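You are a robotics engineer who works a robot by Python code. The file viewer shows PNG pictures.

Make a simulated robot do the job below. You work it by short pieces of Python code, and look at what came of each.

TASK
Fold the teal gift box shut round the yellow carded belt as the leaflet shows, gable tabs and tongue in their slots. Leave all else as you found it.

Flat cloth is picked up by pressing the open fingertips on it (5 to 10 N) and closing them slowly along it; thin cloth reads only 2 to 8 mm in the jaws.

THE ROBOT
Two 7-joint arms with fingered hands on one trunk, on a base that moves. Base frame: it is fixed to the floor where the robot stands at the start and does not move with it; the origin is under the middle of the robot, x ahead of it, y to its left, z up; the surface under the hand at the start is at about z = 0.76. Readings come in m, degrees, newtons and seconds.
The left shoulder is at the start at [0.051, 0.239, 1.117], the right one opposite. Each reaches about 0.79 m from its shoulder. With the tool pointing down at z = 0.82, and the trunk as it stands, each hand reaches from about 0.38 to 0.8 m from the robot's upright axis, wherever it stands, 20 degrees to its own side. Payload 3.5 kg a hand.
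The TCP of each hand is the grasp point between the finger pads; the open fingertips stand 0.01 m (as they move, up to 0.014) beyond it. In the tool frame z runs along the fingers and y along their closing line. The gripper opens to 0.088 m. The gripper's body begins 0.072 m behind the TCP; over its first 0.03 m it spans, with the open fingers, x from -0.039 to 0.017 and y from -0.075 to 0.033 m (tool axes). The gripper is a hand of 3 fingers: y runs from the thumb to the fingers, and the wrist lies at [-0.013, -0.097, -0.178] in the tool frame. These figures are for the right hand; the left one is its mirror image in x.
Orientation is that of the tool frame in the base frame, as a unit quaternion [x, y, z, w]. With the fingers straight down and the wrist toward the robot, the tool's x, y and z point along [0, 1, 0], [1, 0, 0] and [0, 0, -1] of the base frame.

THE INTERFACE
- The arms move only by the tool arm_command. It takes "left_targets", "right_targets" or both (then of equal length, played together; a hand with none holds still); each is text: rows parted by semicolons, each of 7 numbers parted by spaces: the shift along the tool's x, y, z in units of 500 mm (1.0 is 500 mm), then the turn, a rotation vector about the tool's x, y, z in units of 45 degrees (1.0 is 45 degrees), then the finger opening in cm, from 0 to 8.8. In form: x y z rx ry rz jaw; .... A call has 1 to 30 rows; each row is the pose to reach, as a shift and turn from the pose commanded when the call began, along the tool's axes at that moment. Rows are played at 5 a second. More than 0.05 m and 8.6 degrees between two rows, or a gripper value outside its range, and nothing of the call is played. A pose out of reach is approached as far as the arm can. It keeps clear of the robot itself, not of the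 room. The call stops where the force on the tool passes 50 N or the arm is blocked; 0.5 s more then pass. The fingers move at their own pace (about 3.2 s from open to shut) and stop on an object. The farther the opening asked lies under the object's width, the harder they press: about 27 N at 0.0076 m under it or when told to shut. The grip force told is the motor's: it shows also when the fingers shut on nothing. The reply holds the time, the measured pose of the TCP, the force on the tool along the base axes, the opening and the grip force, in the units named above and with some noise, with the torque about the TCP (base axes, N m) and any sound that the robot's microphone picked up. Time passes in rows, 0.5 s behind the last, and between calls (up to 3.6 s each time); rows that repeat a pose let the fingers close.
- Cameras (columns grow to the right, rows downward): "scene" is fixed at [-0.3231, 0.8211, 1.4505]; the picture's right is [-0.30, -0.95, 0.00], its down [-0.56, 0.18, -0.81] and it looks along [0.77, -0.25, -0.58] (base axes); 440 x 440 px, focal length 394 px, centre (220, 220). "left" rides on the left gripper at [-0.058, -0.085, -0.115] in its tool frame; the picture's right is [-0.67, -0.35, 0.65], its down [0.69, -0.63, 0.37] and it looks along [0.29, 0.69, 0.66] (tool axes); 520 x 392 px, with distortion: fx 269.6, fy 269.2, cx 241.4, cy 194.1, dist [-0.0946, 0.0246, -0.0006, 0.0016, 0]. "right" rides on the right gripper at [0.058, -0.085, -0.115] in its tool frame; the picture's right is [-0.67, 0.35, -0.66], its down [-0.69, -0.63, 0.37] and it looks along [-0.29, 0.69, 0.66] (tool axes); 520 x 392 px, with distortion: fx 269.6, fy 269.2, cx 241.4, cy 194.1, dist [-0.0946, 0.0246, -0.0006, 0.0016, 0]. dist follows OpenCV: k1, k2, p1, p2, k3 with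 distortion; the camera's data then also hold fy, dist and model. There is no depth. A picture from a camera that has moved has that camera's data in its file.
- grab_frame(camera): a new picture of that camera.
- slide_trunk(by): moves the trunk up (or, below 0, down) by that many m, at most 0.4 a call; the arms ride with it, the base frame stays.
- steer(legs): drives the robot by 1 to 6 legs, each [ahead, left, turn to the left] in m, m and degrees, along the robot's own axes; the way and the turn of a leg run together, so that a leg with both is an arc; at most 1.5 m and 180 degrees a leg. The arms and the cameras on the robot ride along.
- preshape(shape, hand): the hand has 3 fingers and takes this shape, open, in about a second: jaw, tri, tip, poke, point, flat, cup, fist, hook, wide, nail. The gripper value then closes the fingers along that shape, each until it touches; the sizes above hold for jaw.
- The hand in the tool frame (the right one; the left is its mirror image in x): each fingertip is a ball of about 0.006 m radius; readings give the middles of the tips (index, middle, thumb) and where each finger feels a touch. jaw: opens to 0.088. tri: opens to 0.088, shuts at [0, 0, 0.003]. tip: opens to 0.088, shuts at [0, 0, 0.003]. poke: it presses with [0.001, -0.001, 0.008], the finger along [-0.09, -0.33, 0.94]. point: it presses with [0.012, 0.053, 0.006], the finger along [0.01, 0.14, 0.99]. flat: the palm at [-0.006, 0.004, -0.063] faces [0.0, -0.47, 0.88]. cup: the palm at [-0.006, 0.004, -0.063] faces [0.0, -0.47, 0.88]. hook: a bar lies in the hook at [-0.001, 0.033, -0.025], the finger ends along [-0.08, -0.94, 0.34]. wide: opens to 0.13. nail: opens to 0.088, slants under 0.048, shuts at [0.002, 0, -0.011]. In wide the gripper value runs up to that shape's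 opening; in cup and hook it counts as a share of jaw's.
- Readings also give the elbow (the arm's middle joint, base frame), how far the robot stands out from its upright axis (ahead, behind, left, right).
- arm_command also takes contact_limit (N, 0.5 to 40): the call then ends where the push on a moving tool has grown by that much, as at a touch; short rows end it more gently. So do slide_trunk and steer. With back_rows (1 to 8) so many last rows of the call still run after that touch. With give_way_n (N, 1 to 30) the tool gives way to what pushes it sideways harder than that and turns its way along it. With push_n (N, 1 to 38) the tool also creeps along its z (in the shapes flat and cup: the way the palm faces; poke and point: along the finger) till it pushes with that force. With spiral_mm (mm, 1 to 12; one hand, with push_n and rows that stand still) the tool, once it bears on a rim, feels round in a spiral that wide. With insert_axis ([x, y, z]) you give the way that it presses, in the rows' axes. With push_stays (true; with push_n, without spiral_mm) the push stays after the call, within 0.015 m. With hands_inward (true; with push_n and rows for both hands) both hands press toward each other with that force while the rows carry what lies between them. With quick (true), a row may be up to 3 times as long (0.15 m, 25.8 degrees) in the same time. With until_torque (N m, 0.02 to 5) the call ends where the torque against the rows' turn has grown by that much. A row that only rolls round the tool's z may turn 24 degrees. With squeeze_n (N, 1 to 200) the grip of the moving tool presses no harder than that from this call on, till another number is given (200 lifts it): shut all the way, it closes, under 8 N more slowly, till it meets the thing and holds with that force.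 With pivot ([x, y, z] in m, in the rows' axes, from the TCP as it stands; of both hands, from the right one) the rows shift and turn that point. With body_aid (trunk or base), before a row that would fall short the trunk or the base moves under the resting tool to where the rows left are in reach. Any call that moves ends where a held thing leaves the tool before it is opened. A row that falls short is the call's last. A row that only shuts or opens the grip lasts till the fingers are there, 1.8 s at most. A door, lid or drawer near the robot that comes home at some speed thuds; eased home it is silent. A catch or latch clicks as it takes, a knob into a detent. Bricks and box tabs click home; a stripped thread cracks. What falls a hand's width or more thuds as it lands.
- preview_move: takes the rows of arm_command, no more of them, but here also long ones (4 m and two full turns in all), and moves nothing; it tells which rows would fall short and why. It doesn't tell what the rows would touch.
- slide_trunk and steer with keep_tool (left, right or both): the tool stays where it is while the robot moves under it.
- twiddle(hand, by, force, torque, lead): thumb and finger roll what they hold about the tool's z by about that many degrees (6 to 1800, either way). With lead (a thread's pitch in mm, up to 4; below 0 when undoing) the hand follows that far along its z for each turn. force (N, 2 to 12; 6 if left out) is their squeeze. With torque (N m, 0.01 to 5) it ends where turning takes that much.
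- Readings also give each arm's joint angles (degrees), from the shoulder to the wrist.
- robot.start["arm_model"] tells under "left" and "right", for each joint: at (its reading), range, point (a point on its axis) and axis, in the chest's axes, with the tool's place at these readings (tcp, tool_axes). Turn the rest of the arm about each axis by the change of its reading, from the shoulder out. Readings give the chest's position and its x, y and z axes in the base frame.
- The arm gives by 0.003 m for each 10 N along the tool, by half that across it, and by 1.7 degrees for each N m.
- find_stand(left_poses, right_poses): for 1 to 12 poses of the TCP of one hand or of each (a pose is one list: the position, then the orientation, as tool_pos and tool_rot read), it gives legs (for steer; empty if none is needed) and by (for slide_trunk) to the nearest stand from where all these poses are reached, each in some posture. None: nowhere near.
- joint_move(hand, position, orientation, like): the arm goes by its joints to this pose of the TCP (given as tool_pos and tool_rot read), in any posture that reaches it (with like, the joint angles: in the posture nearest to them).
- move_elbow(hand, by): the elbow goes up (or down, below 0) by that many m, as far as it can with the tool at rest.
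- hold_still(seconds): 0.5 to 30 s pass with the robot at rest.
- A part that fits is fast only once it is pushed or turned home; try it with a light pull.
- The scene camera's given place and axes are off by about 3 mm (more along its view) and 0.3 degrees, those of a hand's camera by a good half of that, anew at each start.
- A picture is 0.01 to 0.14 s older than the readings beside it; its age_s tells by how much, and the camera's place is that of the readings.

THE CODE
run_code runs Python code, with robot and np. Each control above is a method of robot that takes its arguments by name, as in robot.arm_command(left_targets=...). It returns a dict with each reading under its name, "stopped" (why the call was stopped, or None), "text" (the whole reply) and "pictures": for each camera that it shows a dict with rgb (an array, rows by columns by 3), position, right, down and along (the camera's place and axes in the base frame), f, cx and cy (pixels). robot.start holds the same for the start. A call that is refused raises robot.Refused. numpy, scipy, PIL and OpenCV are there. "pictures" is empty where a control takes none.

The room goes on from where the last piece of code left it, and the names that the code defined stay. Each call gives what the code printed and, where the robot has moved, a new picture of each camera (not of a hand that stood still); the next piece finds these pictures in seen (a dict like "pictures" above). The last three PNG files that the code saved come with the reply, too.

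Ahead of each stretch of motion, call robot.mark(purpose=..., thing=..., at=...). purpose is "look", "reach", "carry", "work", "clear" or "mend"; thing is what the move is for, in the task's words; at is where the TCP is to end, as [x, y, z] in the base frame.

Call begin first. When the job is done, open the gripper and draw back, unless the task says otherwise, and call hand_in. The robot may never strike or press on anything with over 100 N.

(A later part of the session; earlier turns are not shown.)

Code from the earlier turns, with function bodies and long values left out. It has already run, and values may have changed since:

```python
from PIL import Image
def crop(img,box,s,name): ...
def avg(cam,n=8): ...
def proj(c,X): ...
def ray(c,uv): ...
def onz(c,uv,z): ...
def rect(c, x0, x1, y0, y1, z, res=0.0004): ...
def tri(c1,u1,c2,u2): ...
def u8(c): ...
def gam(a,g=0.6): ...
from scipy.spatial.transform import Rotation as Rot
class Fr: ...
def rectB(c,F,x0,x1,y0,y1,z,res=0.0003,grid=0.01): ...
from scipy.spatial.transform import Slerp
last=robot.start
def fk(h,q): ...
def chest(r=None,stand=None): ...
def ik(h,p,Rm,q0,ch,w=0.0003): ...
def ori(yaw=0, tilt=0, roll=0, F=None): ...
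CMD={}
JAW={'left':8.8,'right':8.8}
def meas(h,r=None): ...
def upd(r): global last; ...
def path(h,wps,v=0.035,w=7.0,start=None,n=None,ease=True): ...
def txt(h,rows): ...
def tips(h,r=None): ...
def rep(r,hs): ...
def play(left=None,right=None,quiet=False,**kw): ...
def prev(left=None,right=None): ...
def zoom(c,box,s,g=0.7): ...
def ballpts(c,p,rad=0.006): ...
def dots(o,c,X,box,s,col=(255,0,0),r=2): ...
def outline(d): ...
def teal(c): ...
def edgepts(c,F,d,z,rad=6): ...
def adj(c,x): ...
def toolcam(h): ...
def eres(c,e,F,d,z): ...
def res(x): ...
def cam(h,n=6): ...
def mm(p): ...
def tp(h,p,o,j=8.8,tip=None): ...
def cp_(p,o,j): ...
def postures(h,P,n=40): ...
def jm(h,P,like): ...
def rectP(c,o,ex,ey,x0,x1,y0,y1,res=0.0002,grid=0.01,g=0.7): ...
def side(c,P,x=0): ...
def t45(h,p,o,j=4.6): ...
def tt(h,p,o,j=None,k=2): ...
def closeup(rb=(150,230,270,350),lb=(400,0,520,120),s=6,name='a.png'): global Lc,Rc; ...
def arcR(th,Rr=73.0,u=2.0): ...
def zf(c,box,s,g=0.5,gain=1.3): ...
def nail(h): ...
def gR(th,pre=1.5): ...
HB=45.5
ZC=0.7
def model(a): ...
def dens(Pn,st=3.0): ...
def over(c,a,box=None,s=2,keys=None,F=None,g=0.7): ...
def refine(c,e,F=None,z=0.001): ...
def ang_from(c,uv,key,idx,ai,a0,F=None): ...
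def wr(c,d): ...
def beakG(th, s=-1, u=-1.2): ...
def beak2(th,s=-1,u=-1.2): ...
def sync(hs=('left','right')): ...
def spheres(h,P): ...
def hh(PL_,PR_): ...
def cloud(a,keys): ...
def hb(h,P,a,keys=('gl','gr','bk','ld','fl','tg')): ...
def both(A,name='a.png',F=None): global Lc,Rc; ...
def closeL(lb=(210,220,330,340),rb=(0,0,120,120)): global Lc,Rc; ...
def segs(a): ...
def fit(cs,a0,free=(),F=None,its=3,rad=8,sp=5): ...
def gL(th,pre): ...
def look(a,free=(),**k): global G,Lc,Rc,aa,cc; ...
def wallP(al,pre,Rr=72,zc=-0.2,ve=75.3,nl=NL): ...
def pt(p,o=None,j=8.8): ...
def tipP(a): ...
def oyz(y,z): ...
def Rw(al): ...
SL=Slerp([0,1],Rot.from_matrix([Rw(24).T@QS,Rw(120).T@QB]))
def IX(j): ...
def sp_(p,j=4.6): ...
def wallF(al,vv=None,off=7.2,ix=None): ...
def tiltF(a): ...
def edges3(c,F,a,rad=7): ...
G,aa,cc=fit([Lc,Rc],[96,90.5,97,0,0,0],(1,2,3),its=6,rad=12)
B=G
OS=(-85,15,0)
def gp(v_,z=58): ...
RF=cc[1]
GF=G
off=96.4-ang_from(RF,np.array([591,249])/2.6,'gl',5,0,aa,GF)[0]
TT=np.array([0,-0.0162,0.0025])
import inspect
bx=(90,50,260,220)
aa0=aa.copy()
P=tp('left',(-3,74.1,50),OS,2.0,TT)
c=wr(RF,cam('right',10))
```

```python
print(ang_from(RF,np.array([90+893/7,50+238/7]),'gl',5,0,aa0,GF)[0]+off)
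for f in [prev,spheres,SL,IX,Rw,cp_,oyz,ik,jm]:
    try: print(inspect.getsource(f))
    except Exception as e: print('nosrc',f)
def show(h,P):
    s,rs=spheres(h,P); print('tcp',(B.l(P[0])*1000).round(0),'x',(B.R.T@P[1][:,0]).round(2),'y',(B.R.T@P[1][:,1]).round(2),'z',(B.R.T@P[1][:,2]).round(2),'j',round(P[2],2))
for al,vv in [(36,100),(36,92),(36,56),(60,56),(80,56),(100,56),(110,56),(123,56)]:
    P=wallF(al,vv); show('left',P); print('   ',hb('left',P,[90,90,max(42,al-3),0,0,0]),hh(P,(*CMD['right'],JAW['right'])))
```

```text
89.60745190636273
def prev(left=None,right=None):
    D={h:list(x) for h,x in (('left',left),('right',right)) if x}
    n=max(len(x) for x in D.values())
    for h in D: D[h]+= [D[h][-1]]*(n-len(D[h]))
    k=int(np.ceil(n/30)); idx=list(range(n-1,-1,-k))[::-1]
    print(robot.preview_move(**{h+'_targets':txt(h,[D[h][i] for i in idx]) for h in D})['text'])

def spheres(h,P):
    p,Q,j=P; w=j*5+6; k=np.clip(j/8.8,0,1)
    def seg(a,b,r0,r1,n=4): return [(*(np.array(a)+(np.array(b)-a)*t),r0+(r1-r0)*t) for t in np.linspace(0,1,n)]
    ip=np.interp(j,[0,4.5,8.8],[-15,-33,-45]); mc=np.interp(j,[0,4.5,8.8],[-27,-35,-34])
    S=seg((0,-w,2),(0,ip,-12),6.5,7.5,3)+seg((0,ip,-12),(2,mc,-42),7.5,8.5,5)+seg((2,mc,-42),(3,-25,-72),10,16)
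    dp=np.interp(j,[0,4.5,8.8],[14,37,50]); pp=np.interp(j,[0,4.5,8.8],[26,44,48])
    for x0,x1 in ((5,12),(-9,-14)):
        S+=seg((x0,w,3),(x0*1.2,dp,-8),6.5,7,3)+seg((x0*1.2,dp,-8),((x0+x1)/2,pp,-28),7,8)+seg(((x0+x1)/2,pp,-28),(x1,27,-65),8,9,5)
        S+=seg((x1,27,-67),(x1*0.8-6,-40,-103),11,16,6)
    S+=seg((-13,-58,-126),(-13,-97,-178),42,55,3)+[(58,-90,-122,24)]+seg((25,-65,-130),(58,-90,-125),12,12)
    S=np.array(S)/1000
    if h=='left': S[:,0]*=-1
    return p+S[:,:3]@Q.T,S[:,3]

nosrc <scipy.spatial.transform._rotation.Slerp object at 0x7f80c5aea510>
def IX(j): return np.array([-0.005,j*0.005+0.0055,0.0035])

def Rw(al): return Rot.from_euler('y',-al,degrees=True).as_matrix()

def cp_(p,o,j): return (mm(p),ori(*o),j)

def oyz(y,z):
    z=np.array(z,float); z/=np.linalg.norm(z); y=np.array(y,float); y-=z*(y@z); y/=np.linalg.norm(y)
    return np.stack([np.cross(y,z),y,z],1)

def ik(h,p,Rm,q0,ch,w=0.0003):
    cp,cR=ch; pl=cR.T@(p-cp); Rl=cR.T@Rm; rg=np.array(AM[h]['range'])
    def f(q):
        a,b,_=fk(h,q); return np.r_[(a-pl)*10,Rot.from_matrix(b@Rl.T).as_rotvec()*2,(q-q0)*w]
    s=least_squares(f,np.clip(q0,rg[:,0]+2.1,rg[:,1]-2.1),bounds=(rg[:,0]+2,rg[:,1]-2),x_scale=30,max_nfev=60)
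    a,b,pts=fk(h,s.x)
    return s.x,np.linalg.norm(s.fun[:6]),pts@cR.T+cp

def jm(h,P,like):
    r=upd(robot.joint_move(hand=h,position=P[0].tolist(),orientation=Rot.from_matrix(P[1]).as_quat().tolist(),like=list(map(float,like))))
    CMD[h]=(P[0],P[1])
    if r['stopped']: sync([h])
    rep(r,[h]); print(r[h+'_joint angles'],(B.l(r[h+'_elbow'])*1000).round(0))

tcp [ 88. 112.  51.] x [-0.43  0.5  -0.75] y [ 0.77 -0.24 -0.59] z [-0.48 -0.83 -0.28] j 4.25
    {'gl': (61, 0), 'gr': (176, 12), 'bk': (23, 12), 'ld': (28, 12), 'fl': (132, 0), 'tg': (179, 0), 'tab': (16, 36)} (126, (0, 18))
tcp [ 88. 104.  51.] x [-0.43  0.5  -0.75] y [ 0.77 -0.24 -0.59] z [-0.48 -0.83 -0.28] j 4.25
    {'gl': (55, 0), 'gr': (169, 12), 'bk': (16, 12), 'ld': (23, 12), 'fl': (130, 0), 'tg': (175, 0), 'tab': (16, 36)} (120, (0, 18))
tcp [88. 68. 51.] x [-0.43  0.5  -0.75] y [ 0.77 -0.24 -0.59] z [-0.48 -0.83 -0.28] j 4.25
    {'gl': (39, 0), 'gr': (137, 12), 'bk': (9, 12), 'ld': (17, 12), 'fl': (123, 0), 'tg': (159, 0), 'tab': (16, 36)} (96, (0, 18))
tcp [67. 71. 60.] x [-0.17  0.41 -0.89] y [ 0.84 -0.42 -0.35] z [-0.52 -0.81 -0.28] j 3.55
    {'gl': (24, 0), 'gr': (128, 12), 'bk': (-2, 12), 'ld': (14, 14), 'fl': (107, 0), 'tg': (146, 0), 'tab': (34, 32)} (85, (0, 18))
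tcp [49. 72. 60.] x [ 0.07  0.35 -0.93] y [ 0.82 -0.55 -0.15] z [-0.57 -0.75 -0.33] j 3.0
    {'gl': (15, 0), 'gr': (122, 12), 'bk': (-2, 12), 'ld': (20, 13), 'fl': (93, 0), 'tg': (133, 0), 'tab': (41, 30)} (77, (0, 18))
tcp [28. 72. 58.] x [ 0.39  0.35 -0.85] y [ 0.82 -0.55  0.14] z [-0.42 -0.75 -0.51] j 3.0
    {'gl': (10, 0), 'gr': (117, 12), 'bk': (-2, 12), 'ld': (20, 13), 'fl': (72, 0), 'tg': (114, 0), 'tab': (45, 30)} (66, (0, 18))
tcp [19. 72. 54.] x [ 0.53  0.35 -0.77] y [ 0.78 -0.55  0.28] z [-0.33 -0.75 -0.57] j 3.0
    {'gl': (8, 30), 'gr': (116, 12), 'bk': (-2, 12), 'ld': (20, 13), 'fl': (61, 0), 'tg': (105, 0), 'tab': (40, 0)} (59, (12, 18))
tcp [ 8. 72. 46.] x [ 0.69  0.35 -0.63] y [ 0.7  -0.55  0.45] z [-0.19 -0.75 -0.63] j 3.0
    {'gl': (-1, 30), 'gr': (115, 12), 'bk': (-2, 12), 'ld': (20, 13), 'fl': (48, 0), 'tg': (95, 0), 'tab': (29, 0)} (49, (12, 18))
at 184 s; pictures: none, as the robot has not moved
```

```python
def wall2(al,vv,rr,j,off=7.2):
    k=np.clip((al-24)/55,0,1); Q=B.R@Rw(al)@SL(k).as_matrix()
    return (mm(np.array([HB,0,ZC])+Rw(al)@[rr,vv,-off])-Q@IX(j),Q,j)
A=[90,90.5,43,0,0,0]
P0=tp('left',(-3,73.6,50),OS,2.0,TT)
P1=cp_((-2,66,59),OS,2.6)
P2=cp_((30,68,82),OS,3.2)
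PE=wallF(36,100)
S_=Slerp([0,1],Rot.from_matrix([P2[1],PE[1]]))
P3=(mm((58,95,88)),S_(0.3).as_matrix(),3.8)
P4=(mm((78,122,72)),S_(0.7).as_matrix(),4.2)
P5=wallF(37,103); P6=wallF(38,58)
W=[P0,P0]+path('left',[P1],start=P0,n=3,ease=False)+path('left',[P2,P3,P4,P5,P6],start=P1,v=0.012,w=6)
print(len(W))
for P in W:
    o=hb('left',P,A,keys=('gl','bk','ld')); print((B.l(P[0])*1000).round(0),round(P[2],1),o,hh(P,(*CMD['right'],JAW['right']))[0])
prev(left=W)
```

```text
33
[-2. 59. 57.] 2.0 {'gl': (1, 0), 'bk': (60, 30), 'ld': (94, 32), 'tab': (44, 0)} 23
[-2. 59. 57.] 2.0 {'gl': (1, 0), 'bk': (60, 30), 'ld': (94, 32), 'tab': (44, 0)} 23
[-2. 61. 57.] 2.2 {'gl': (5, 0), 'bk': (61, 30), 'ld': (94, 32), 'tab': (45, 0)} 24
[-2. 64. 58.] 2.4 {'gl': (8, 0), 'bk': (62, 30), 'ld': (94, 32), 'tab': (45, 0)} 26
[-2. 66. 59.] 2.6 {'gl': (12, 30), 'bk': (63, 30), 'ld': (94, 32), 'tab': (46, 0)} 27
[ 4. 66. 63.] 2.7 {'gl': (12, 0), 'bk': (62, 30), 'ld': (89, 32), 'tab': (50, 0)} 31
[14. 66. 72.] 2.9 {'gl': (13, 0), 'bk': (61, 30), 'ld': (81, 31), 'tab': (58, 0)} 40
[23. 66. 79.] 3.0 {'gl': (20, 0), 'bk': (60, 30), 'ld': (73, 30), 'tab': (65, 0)} 49
[31. 68. 82.] 3.2 {'gl': (27, 0), 'bk': (58, 30), 'ld': (67, 30), 'tab': (68, 0)} 56
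[36. 71. 84.] 3.3 {'gl': (32, 0), 'bk': (54, 30), 'ld': (60, 30), 'tab': (70, 0)} 64
[42. 76. 85.] 3.4 {'gl': (37, 0), 'bk': (49, 30), 'ld': (54, 30), 'tab': (71, 0)} 72
[47. 81. 87.] 3.5 {'gl': (42, 12), 'bk': (45, 30), 'ld': (48, 30), 'tab': (73, 0)} 80
[51. 87. 87.] 3.6 {'gl': (46, 12), 'bk': (41, 30), 'ld': (43, 31), 'tab': (74, 0)} 89
[55. 92. 88.] 3.7 {'gl': (50, 12), 'bk': (37, 30), 'ld': (38, 31), 'tab': (75, 0)} 96
[59. 96. 88.] 3.8 {'gl': (54, 12), 'bk': (33, 30), 'ld': (33, 31), 'tab': (76, 0)} 103
[ 62. 101.  87.] 3.9 {'gl': (58, 12), 'bk': (29, 31), 'ld': (28, 32), 'tab': (76, 0)} 109
[ 65. 105.  86.] 3.9 {'gl': (61, 12), 'bk': (26, 32), 'ld': (25, 32), 'tab': (74, 30)} 115
[ 68. 110.  84.] 4.0 {'gl': (65, 12), 'bk': (24, 32), 'ld': (23, 32), 'tab': (70, 30)} 121
[ 71. 114.  82.] 4.0 {'gl': (68, 12), 'bk': (24, 32), 'ld': (24, 32), 'tab': (66, 30)} 126
[ 73. 118.  79.] 4.1 {'gl': (71, 12), 'bk': (26, 31), 'ld': (25, 14), 'tab': (62, 30)} 131
[ 75. 121.  76.] 4.1 {'gl': (74, 0), 'bk': (25, 13), 'ld': (24, 14), 'tab': (57, 30)} 135
[ 77. 122.  73.] 4.2 {'gl': (74, 0), 'bk': (25, 13), 'ld': (24, 14), 'tab': (53, 30)} 136
[ 79. 122.  70.] 4.2 {'gl': (73, 0), 'bk': (24, 12), 'ld': (24, 13), 'tab': (48, 30)} 135
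[ 81. 121.  66.] 4.2 {'gl': (71, 0), 'bk': (23, 12), 'ld': (24, 13), 'tab': (42, 30)} 134
[ 82. 120.  62.] 4.2 {'gl': (69, 0), 'bk': (23, 12), 'ld': (25, 12), 'tab': (36, 32)} 132
[ 84. 119.  57.] 4.2 {'gl': (67, 0), 'bk': (24, 12), 'ld': (27, 12), 'tab': (28, 32)} 131
[ 85. 117.  53.] 4.2 {'gl': (65, 0), 'bk': (25, 12), 'ld': (29, 12), 'tab': (22, 32)} 130
[ 87. 115.  51.] 4.2 {'gl': (63, 0), 'bk': (25, 12), 'ld': (30, 12), 'tab': (18, 32)} 129
[ 88. 111.  51.] 4.2 {'gl': (61, 0), 'bk': (22, 12), 'ld': (27, 12), 'tab': (17, 36)} 126
[ 88. 101.  51.] 4.2 {'gl': (54, 0), 'bk': (15, 12), 'ld': (21, 12), 'tab': (18, 36)} 118
[87. 87. 52.] 4.2 {'gl': (45, 0), 'bk': (9, 12), 'ld': (17, 12), 'tab': (18, 36)} 108
[86. 76. 52.] 4.2 {'gl': (39, 0), 'bk': (8, 12), 'ld': (17, 12), 'tab': (18, 36)} 100
[86. 70. 52.] 4.2 {'gl': (38, 0), 'bk': (8, 12), 'ld': (16, 12), 'tab': (18, 36)} 96
every row is in reach
left fingertips at the last pose, as now bent (base frame): [[0.436, 0.488, 0.805], [0.43, 0.494, 0.794], [0.408, 0.495, 0.82]]
at 184 s; pictures: scene
```

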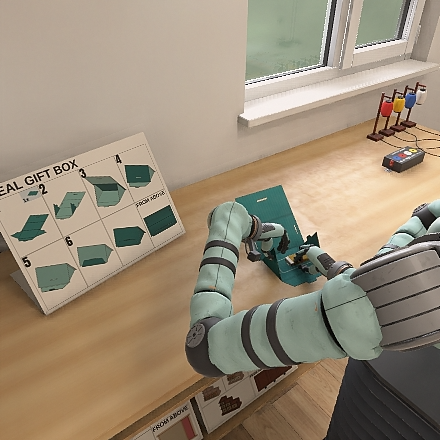

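```python
robot.mark(purpose='clear',thing='left gable of the teal gift box',at=P1[0].tolist())
r=play(left=W[:5])
c=wr(RF,cam('right',10))
Image.fromarray(over(c,[90-off,*aa0[1:]],bx,7,F=GF,keys=['gl'])).save('a.png')
```

```text
t 185.4 stopped: None
  left tcp [-3.2 64.9 58.1] F [-0.7  0.2  0.6] w 0.0264 g 0.0 tips [[-6.1, 45.6, 60.3], [7.0, 46.8, 59.8], [-4.9, 82.8, 50.9]]
   > right_touch: [-, [-0.0121, 0.0071, 0.0101], [0.0027, -0.0111, 0.0098]]
   > left joints allow a turn about the tool's z of: [210.0, -140.0]
at 185 s; pictures: scene, left, a.png
```

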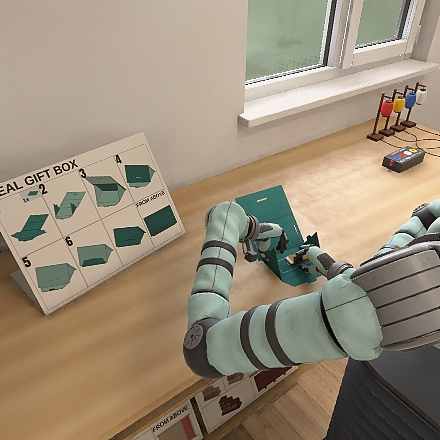

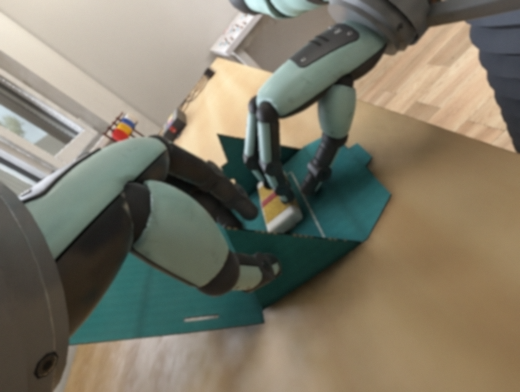

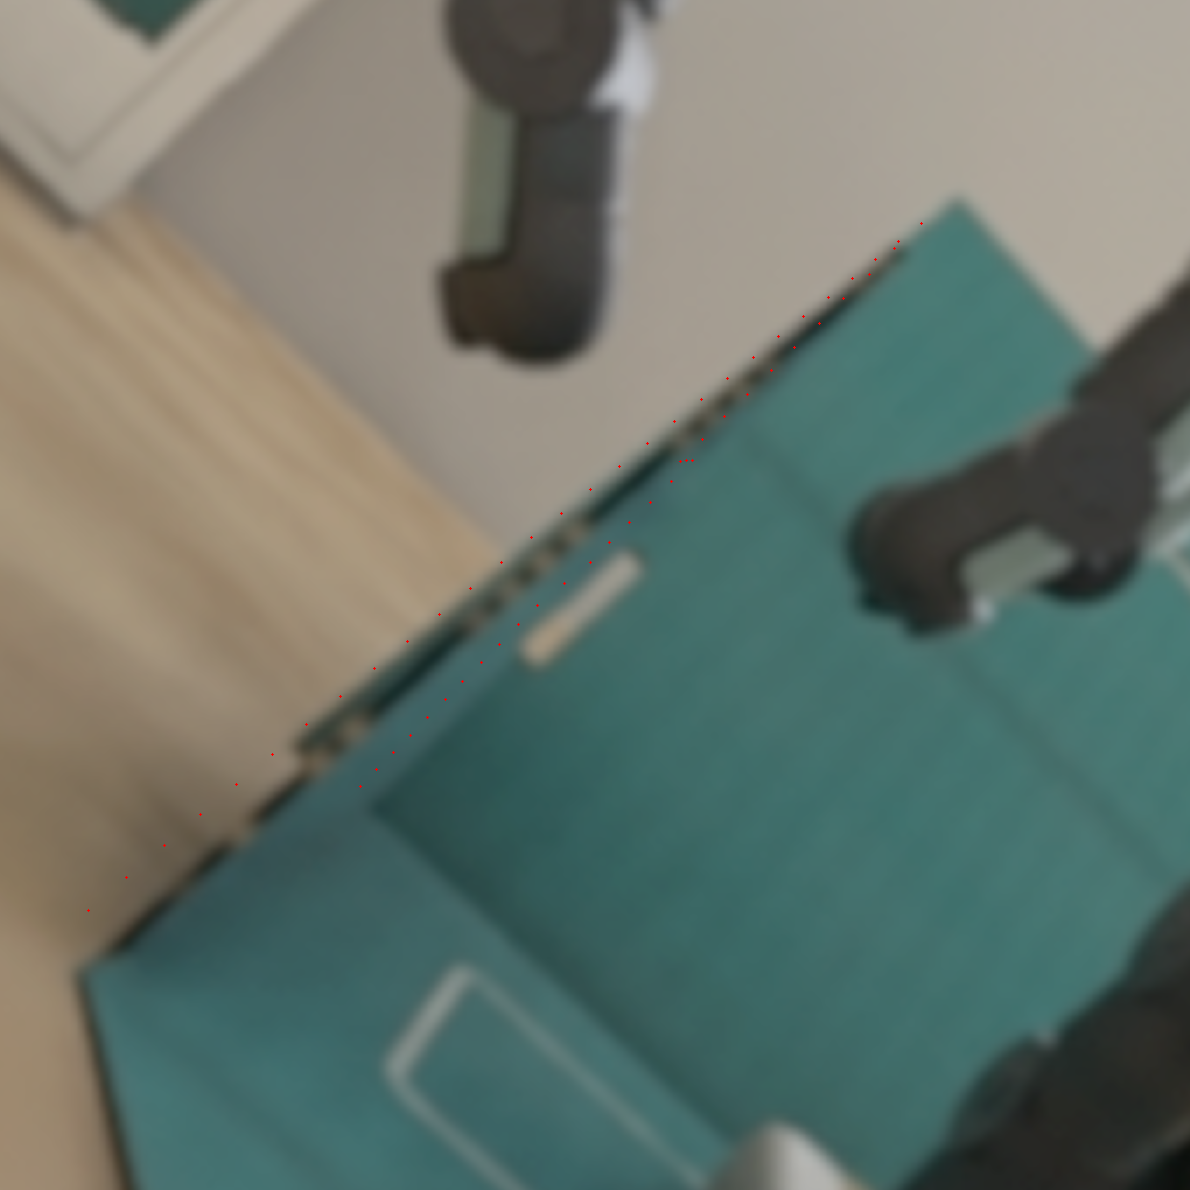

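```python
def wall3(al):
    k=np.clip((al-38)/45,0,1)
    return wall2(al,56-2*k,72-3*k,4.2-0.6*k)
P3=(mm((58,92,86)),S_(0.3).as_matrix(),3.8)
P4=(mm((78,116,70)),S_(0.7).as_matrix(),4.2)
P5=wall2(37,96,72,4.2); P6=wall3(38)
W1=path('left',[P2,P3,P4,P5,P6],v=0.018,w=7)
W2=[wall3(al) for al in np.r_[np.linspace(42,96,11),100,103,105]]
print(len(W1),len(W2))
for P in W1:
    o=hb('left',P,A,keys=('gl','bk','ld')); print((B.l(P[0])*1000).round(0),round(P[2],1),o)
for al in [42,60,80,100,105,115,123,126]:
    P=wall3(al); o=hb('left',P,[90,90,al-3,0,0,0],keys=('gl','bk','ld')); s,rs=spheres('left',P); print(al,(B.l(s[[0,12,30]])*1000).round(0).tolist(),o,hh(P,(*CMD['right'],JAW['right'])))
prev(left=W1+W2+[wall3(115),wall3(125)])
```

```text
23 14
[ 6. 66. 66.] 2.7 {'gl': (12, 0), 'bk': (62, 30), 'ld': (87, 32), 'tab': (52, 0)}
[21. 66. 77.] 3.0 {'gl': (18, 0), 'bk': (61, 30), 'ld': (75, 30), 'tab': (63, 0)}
[31. 69. 82.] 3.2 {'gl': (28, 0), 'bk': (57, 30), 'ld': (66, 30), 'tab': (68, 0)}
[38. 72. 84.] 3.3 {'gl': (33, 0), 'bk': (52, 30), 'ld': (58, 30), 'tab': (69, 0)}
[45. 77. 85.] 3.5 {'gl': (38, 0), 'bk': (46, 30), 'ld': (51, 30), 'tab': (71, 0)}
[50. 83. 85.] 3.6 {'gl': (43, 12), 'bk': (41, 30), 'ld': (44, 31), 'tab': (72, 0)}
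[54. 88. 86.] 3.7 {'gl': (48, 12), 'bk': (37, 30), 'ld': (38, 31), 'tab': (73, 0)}
[58. 92. 86.] 3.8 {'gl': (52, 12), 'bk': (32, 30), 'ld': (33, 31), 'tab': (74, 0)}
[62. 97. 85.] 3.9 {'gl': (56, 12), 'bk': (27, 31), 'ld': (27, 32), 'tab': (74, 0)}
[ 65. 102.  84.] 3.9 {'gl': (60, 12), 'bk': (22, 32), 'ld': (21, 32), 'tab': (71, 30)}
[ 69. 106.  81.] 4.0 {'gl': (63, 12), 'bk': (19, 32), 'ld': (19, 32), 'tab': (67, 30)}
[ 71. 111.  79.] 4.0 {'gl': (66, 0), 'bk': (20, 32), 'ld': (19, 32), 'tab': (62, 30)}
[ 74. 114.  75.] 4.1 {'gl': (68, 0), 'bk': (21, 14), 'ld': (20, 14), 'tab': (57, 30)}
[ 76. 116.  72.] 4.2 {'gl': (68, 0), 'bk': (19, 13), 'ld': (18, 14), 'tab': (52, 30)}
[ 79. 116.  69.] 4.2 {'gl': (67, 0), 'bk': (18, 13), 'ld': (18, 13), 'tab': (47, 30)}
[ 80. 115.  65.] 4.2 {'gl': (65, 0), 'bk': (17, 12), 'ld': (18, 13), 'tab': (41, 30)}
[ 82. 114.  60.] 4.2 {'gl': (63, 0), 'bk': (17, 12), 'ld': (20, 12), 'tab': (34, 32)}
[ 83. 112.  55.] 4.2 {'gl': (61, 0), 'bk': (18, 12), 'ld': (22, 12), 'tab': (26, 32)}
[ 85. 110.  52.] 4.2 {'gl': (59, 0), 'bk': (19, 12), 'ld': (25, 12), 'tab': (20, 32)}
[ 87. 107.  51.] 4.2 {'gl': (57, 0), 'bk': (19, 12), 'ld': (25, 12), 'tab': (17, 36)}
[87. 92. 51.] 4.2 {'gl': (47, 0), 'bk': (10, 12), 'ld': (18, 12), 'tab': (17, 36)}
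[86. 76. 51.] 4.2 {'gl': (39, 0), 'bk': (8, 12), 'ld': (17, 12), 'tab': (18, 36)}
[86. 68. 52.] 4.2 {'gl': (37, 0), 'bk': (8, 12), 'ld': (17, 13), 'tab': (18, 36)}
42 [[60.0, 74.0, 68.0], [104.0, 56.0, 43.0], [99.0, 63.0, 32.0]] {'gl': (35, 0), 'bk': (-2, 12), 'ld': (8, 14), 'tab': (22, 36)} (93, (0, 18))
60 [[45.0, 79.0, 72.0], [88.0, 55.0, 58.0], [85.0, 61.0, 46.0]] {'gl': (27, 0), 'bk': (-2, 12), 'ld': (11, 13), 'tab': (37, 32)} (85, (0, 18))
80 [[27.0, 84.0, 70.0], [65.0, 54.0, 68.0], [66.0, 59.0, 55.0]] {'gl': (21, 0), 'bk': (-2, 12), 'ld': (13, 13), 'tab': (48, 30)} (77, (0, 18))
100 [[4.0, 83.0, 60.0], [41.0, 54.0, 70.0], [47.0, 59.0, 58.0]] {'gl': (11, 0), 'bk': (-2, 12), 'ld': (13, 13), 'tab': (52, 30)} (66, (0, 18))
105 [[-1.0, 83.0, 56.0], [35.0, 54.0, 70.0], [42.0, 59.0, 58.0]] {'gl': (11, 0), 'bk': (-2, 12), 'ld': (13, 13), 'tab': (49, 0)} (61, (12, 18))
115 [[-10.0, 83.0, 47.0], [23.0, 54.0, 67.0], [32.0, 59.0, 57.0]] {'gl': (6, 30), 'bk': (-2, 12), 'ld': (13, 13), 'tab': (40, 0)} (52, (12, 18))
123 [[-16.0, 83.0, 39.0], [14.0, 54.0, 63.0], [24.0, 59.0, 54.0]] {'gl': (2, 30), 'bk': (-2, 12), 'ld': (13, 13), 'tab': (32, 0)} (46, (12, 18))
126 [[-17.0, 83.0, 36.0], [11.0, 54.0, 61.0], [21.0, 59.0, 53.0]] {'gl': (1, 30), 'bk': (-2, 12), 'ld': (13, 13), 'tab': (29, 0)} (43, (12, 18))
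every row is in reach
left fingertips at the last pose, as now bent (base frame): [[0.349, 0.467, 0.819], [0.357, 0.474, 0.81], [0.322, 0.486, 0.798]]
at 185 s; pictures: scene
```

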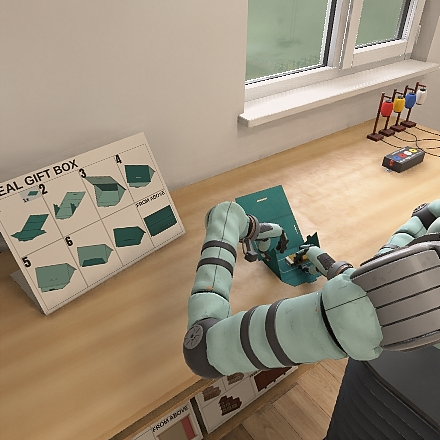

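```python
def wall3(al):
    k=np.clip((al-38)/45,0,1)
    return wall2(al,55-3*k,72+1*k,4.2-0.4*k)
P6=wall3(38)
W1=path('left',[P2,P3,P4,P5,P6],v=0.018,w=7)
W2=[wall3(al) for al in np.r_[np.linspace(42,96,11),100,103,105]]
print(min(hb('left',P,[90,90,43,0,0,0],keys=('gl',))['gl'][0] for P in W2))
robot.mark(purpose='reach',thing='back wall of the teal gift box',at=P6[0].tolist())
r=play(left=W1)
if not r['stopped']:
    robot.mark(purpose='work',thing='back wall of the teal gift box',at=W2[-1][0].tolist())
    r=play(left=W2)
look([90.5,91,102,0,0,0],free=(0,1,2,3))
```

```text
10
t 190.4 stopped: None
  left tcp [85.1 65.3 51.6] F [ 0.3 -0.8  0.3] w 0.0403 g 0.0 tips [[105.9, 53.0, 39.2], [99.3, 59.6, 27.7], [62.7, 69.1, 66.0]]
   > right_touch: [-, -, [0.003, -0.0108, 0.0099]]
   > left joints allow a turn about the tool's z of: [50.0, -60.0]
t 193.7 stopped: None
  left tcp [17.  69.8 65.1] F [ 0.7 -0.2  0.4] w 0.0376 g 0.1 tips [[33.9, 50.9, 72.0], [39.9, 55.0, 61.0], [-5.4, 81.9, 57.8]]
   > left_touch: [[-0.0063, 0.0215, 0.0056], -, -]
   > right_touch: [-, [-0.0109, 0.0063, 0.0098], [0.0033, -0.0112, 0.0098]]
   > left joints allow a turn about the tool's z of: [60.0, -150.0]
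shift [ 0.7   0.27 -0.07] angles [ 88.4  92.6 103.9   0.2   0.    0. ] n [277, 115] cam [ 0.12 -0.75 -1.03 -0.04  0.29  0.   -0.57  1.48  0.31  0.34 -0.    0.12] rms 0.33
at 194 s; pictures: scene, left, l.png, r.png
```

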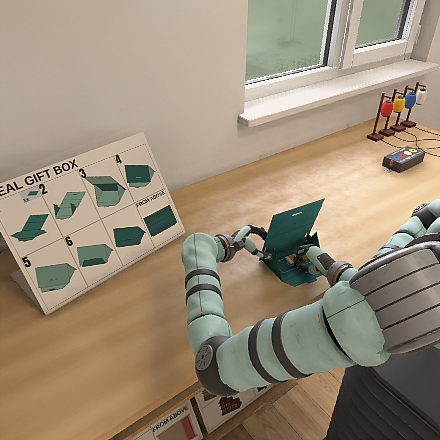

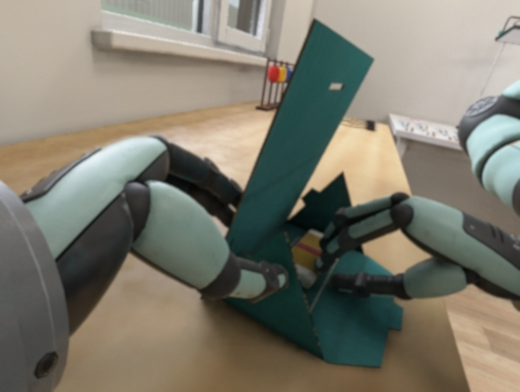

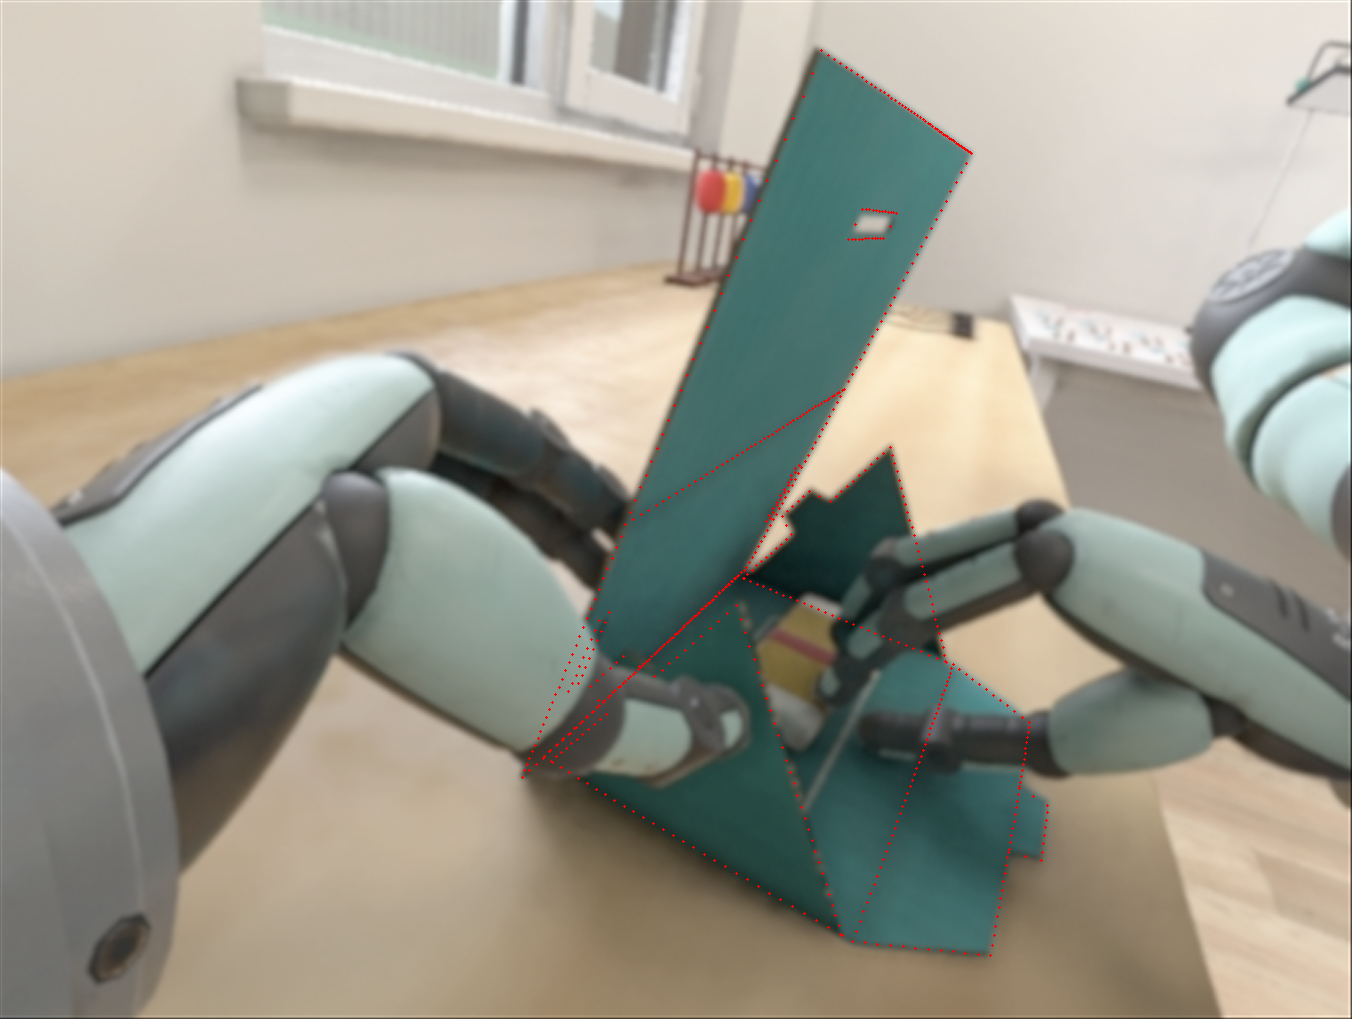

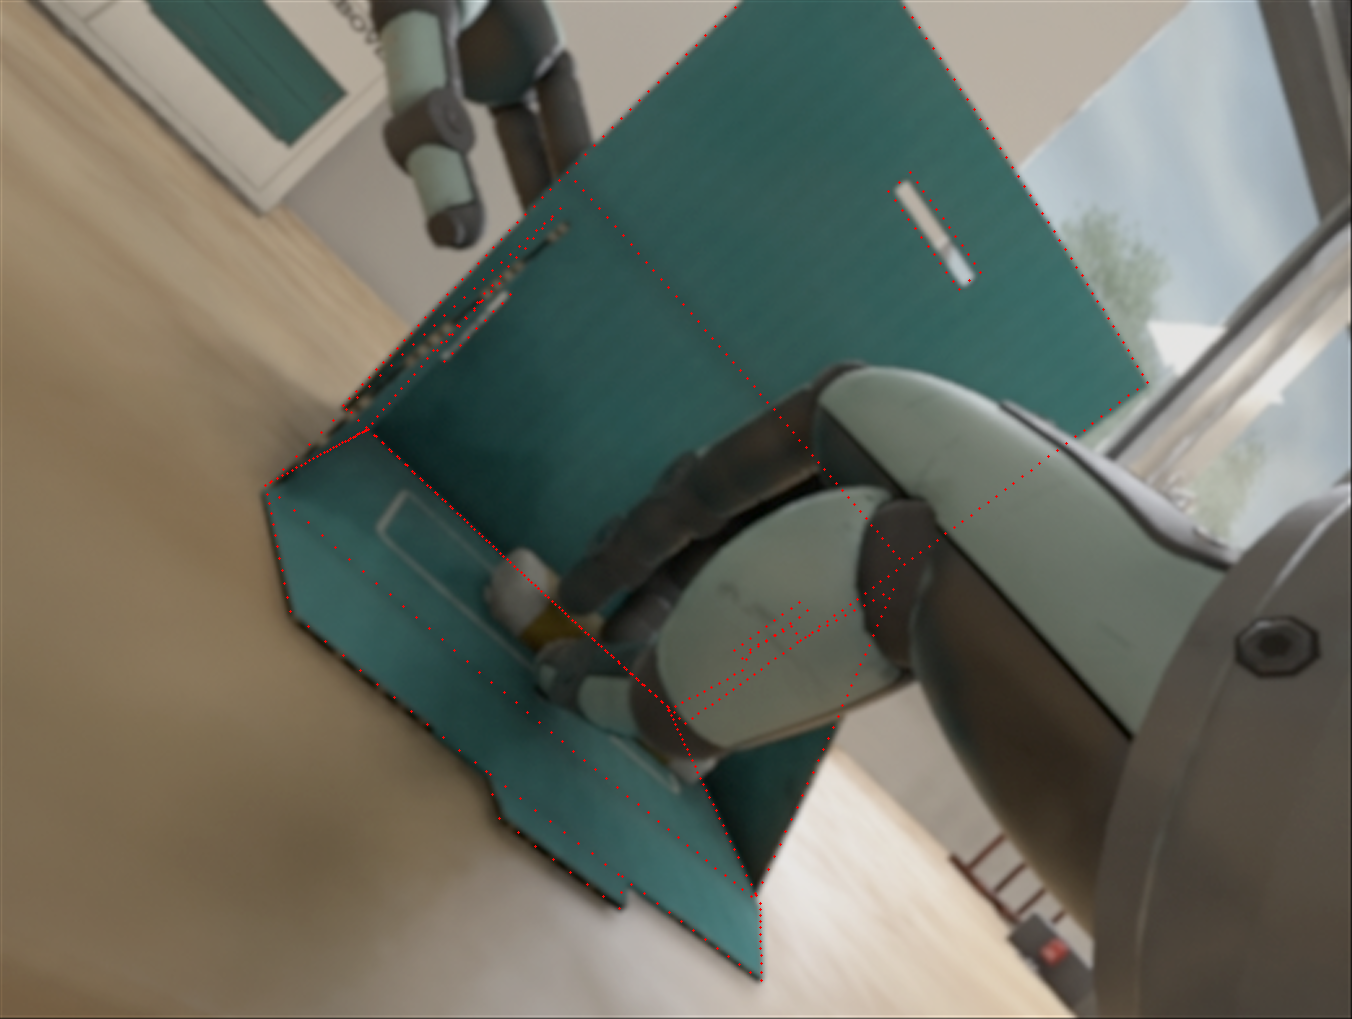

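```python
c0=wr(RF,cam('right',10)); l0=cam('left',10)
W3=[wall3(al) for al in (107,109,111,113,115,116)]
robot.mark(purpose='work',thing='back wall onto the gable tabs',at=W3[-1][0].tolist())
r=play(left=W3,contact_limit=2.5)
look([90.5,92,114,0,0,0],free=(1,2,3))
c1=wr(RF,cam('right',10))
Image.fromarray(np.hstack([zoom(c0,bx,4),zoom(c1,bx,4)])).save('a.png')
```

```text
t 195.3 stopped: None
  left tcp [ 6.2 68.3 58.3] F [ 0.1 -0.3  0.6] w 0.0376 g 0.0 tips [[20.9, 49.8, 68.8], [29.5, 53.5, 58.8], [-14.3, 80.4, 46.7]]
   > left_touch: [[-0.0058, 0.0204, 0.006], -, -]
   > right_touch: [-, [-0.0121, 0.0073, 0.0098], [0.0022, -0.0117, 0.0094]]
   > left joints allow a turn about the tool's z of: [70.0, -160.0]
shift [0.68 0.72 0.14] angles [ 90.5  93.7 116.2  -0.3   0.    0. ] n [225, 107] cam [-0.23 -0.41  0.51  0.02  0.    0.13 -2.11  0.8  -0.66  0.16  0.01  0.17] rms 0.3
at 195 s; pictures: scene, left, l.png, r.png, a.png
```

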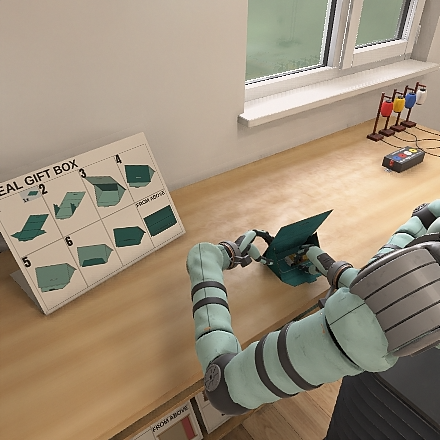

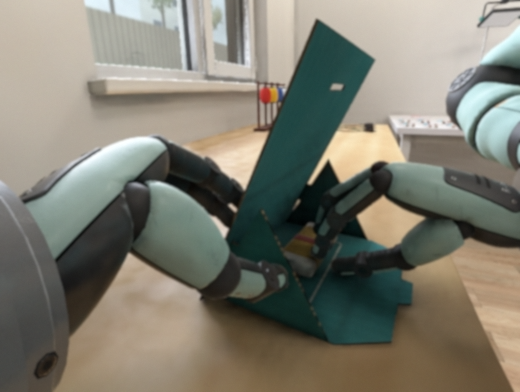

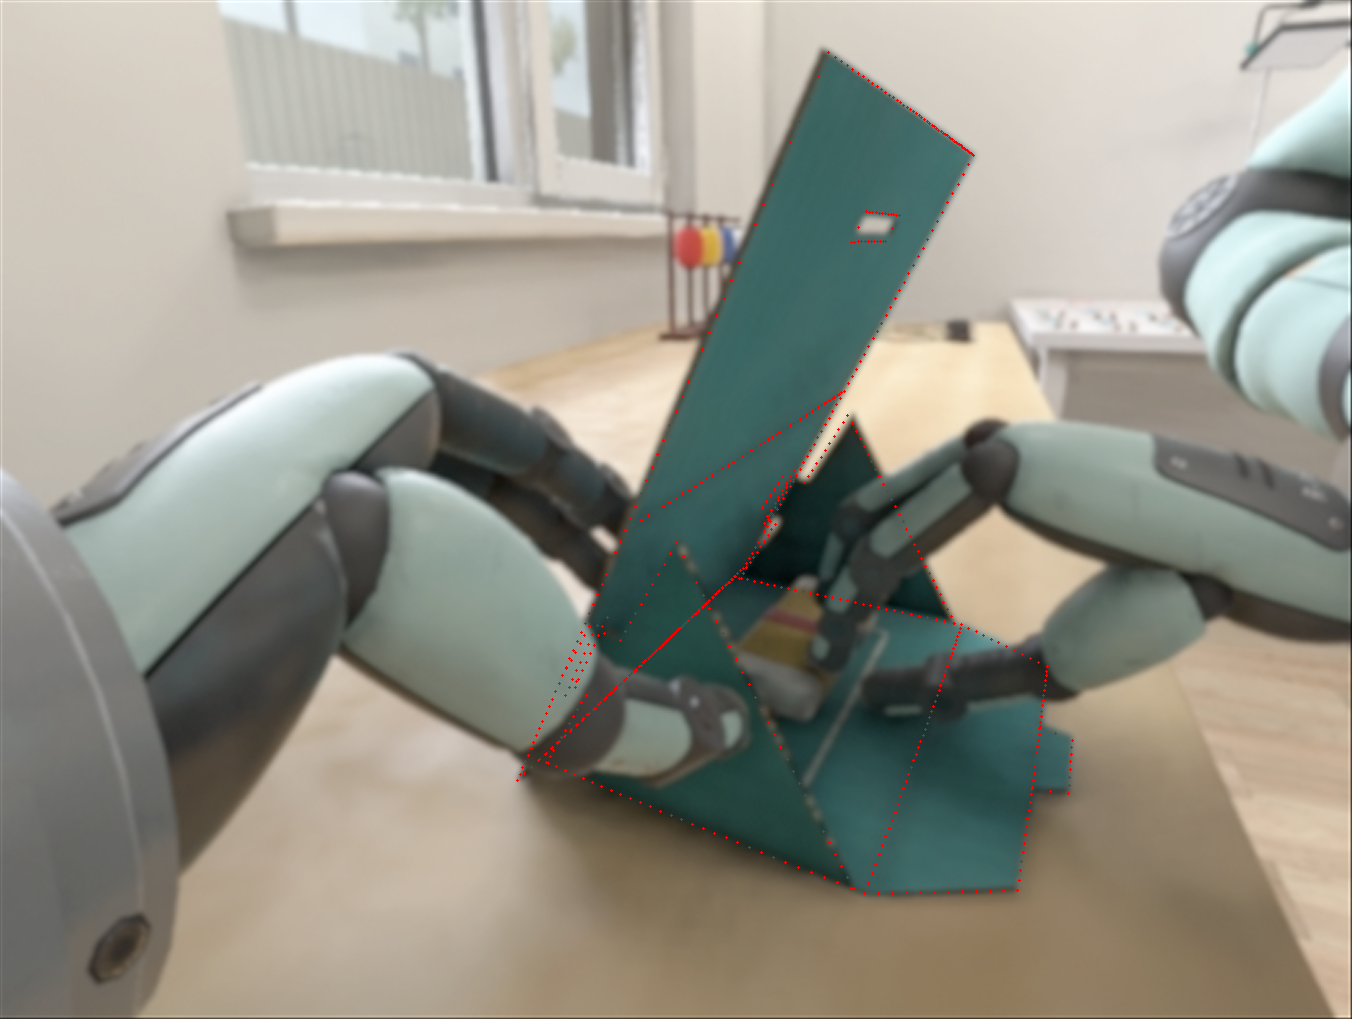

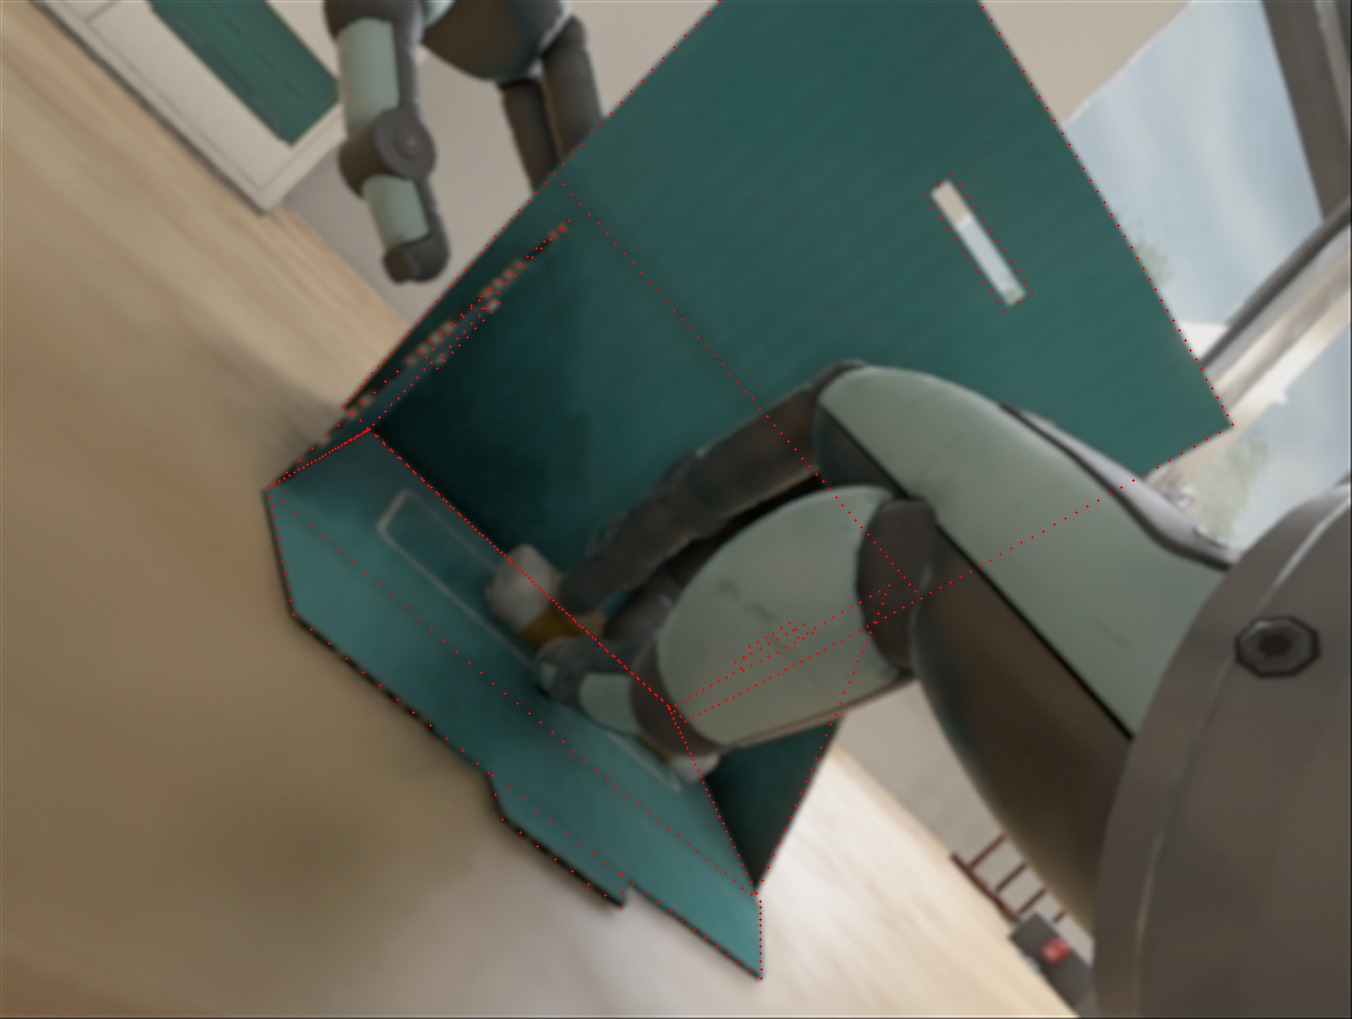

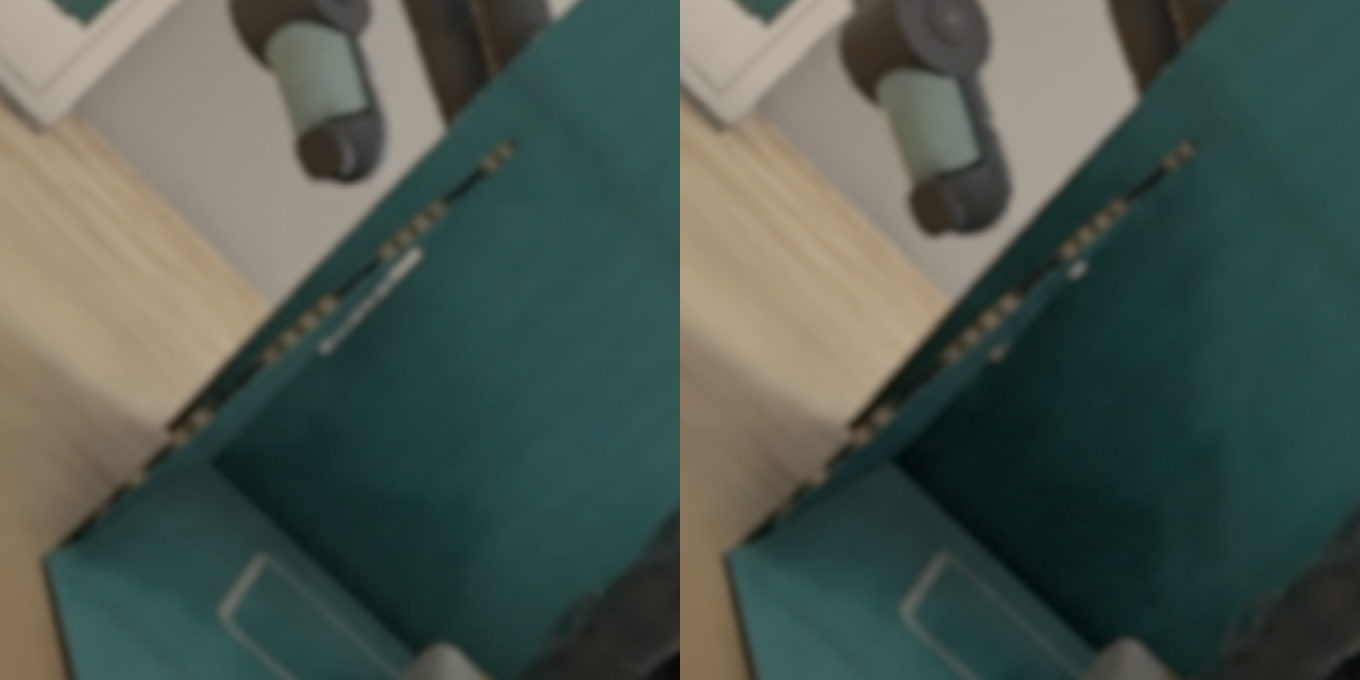

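```python
W4=[wall3(al) for al in (117,118,119,120,120.7,121.4,122)]
robot.mark(purpose='work',thing='back wall onto the gable tabs',at=W4[-1][0].tolist())
r=play(left=W4,contact_limit=3.5)
look([90.5,91,120,0,0,0],free=(1,2,3))
c1=wr(RF,cam('right',10))
Image.fromarray(zoom(cam('left',10),(200,120,400,300),6,0.5)).save('a.png')
```

```text
t 197.2 stopped: None
  left tcp [ 0.2 69.5 54.7] F [1.  0.4 0.7] w 0.0383 g 0.1 tips [[14.9, 51.0, 67.3], [23.4, 54.8, 57.4], [-19.1, 81.7, 41.2]]
   > left_touch: [[-0.0059, 0.0219, 0.0047], -, -]
   > right_touch: [-, [-0.0123, 0.0078, 0.0089], [0.0027, -0.0121, 0.0098]]
   > left joints allow a turn about the tool's z of: [70.0, -170.0]
   > heard: click, click
shift [0.37 0.26 0.23] angles [ 90.5  90.2 120.6  -0.4   0.    0. ] n [214, 93] cam [-0.34 -0.28  0.39 -0.01  0.03  0.01 -1.79  1.26 -0.58  0.13  0.02  0.14] rms 0.32
at 197 s; pictures: scene, left, l.png, r.png, a.png
```

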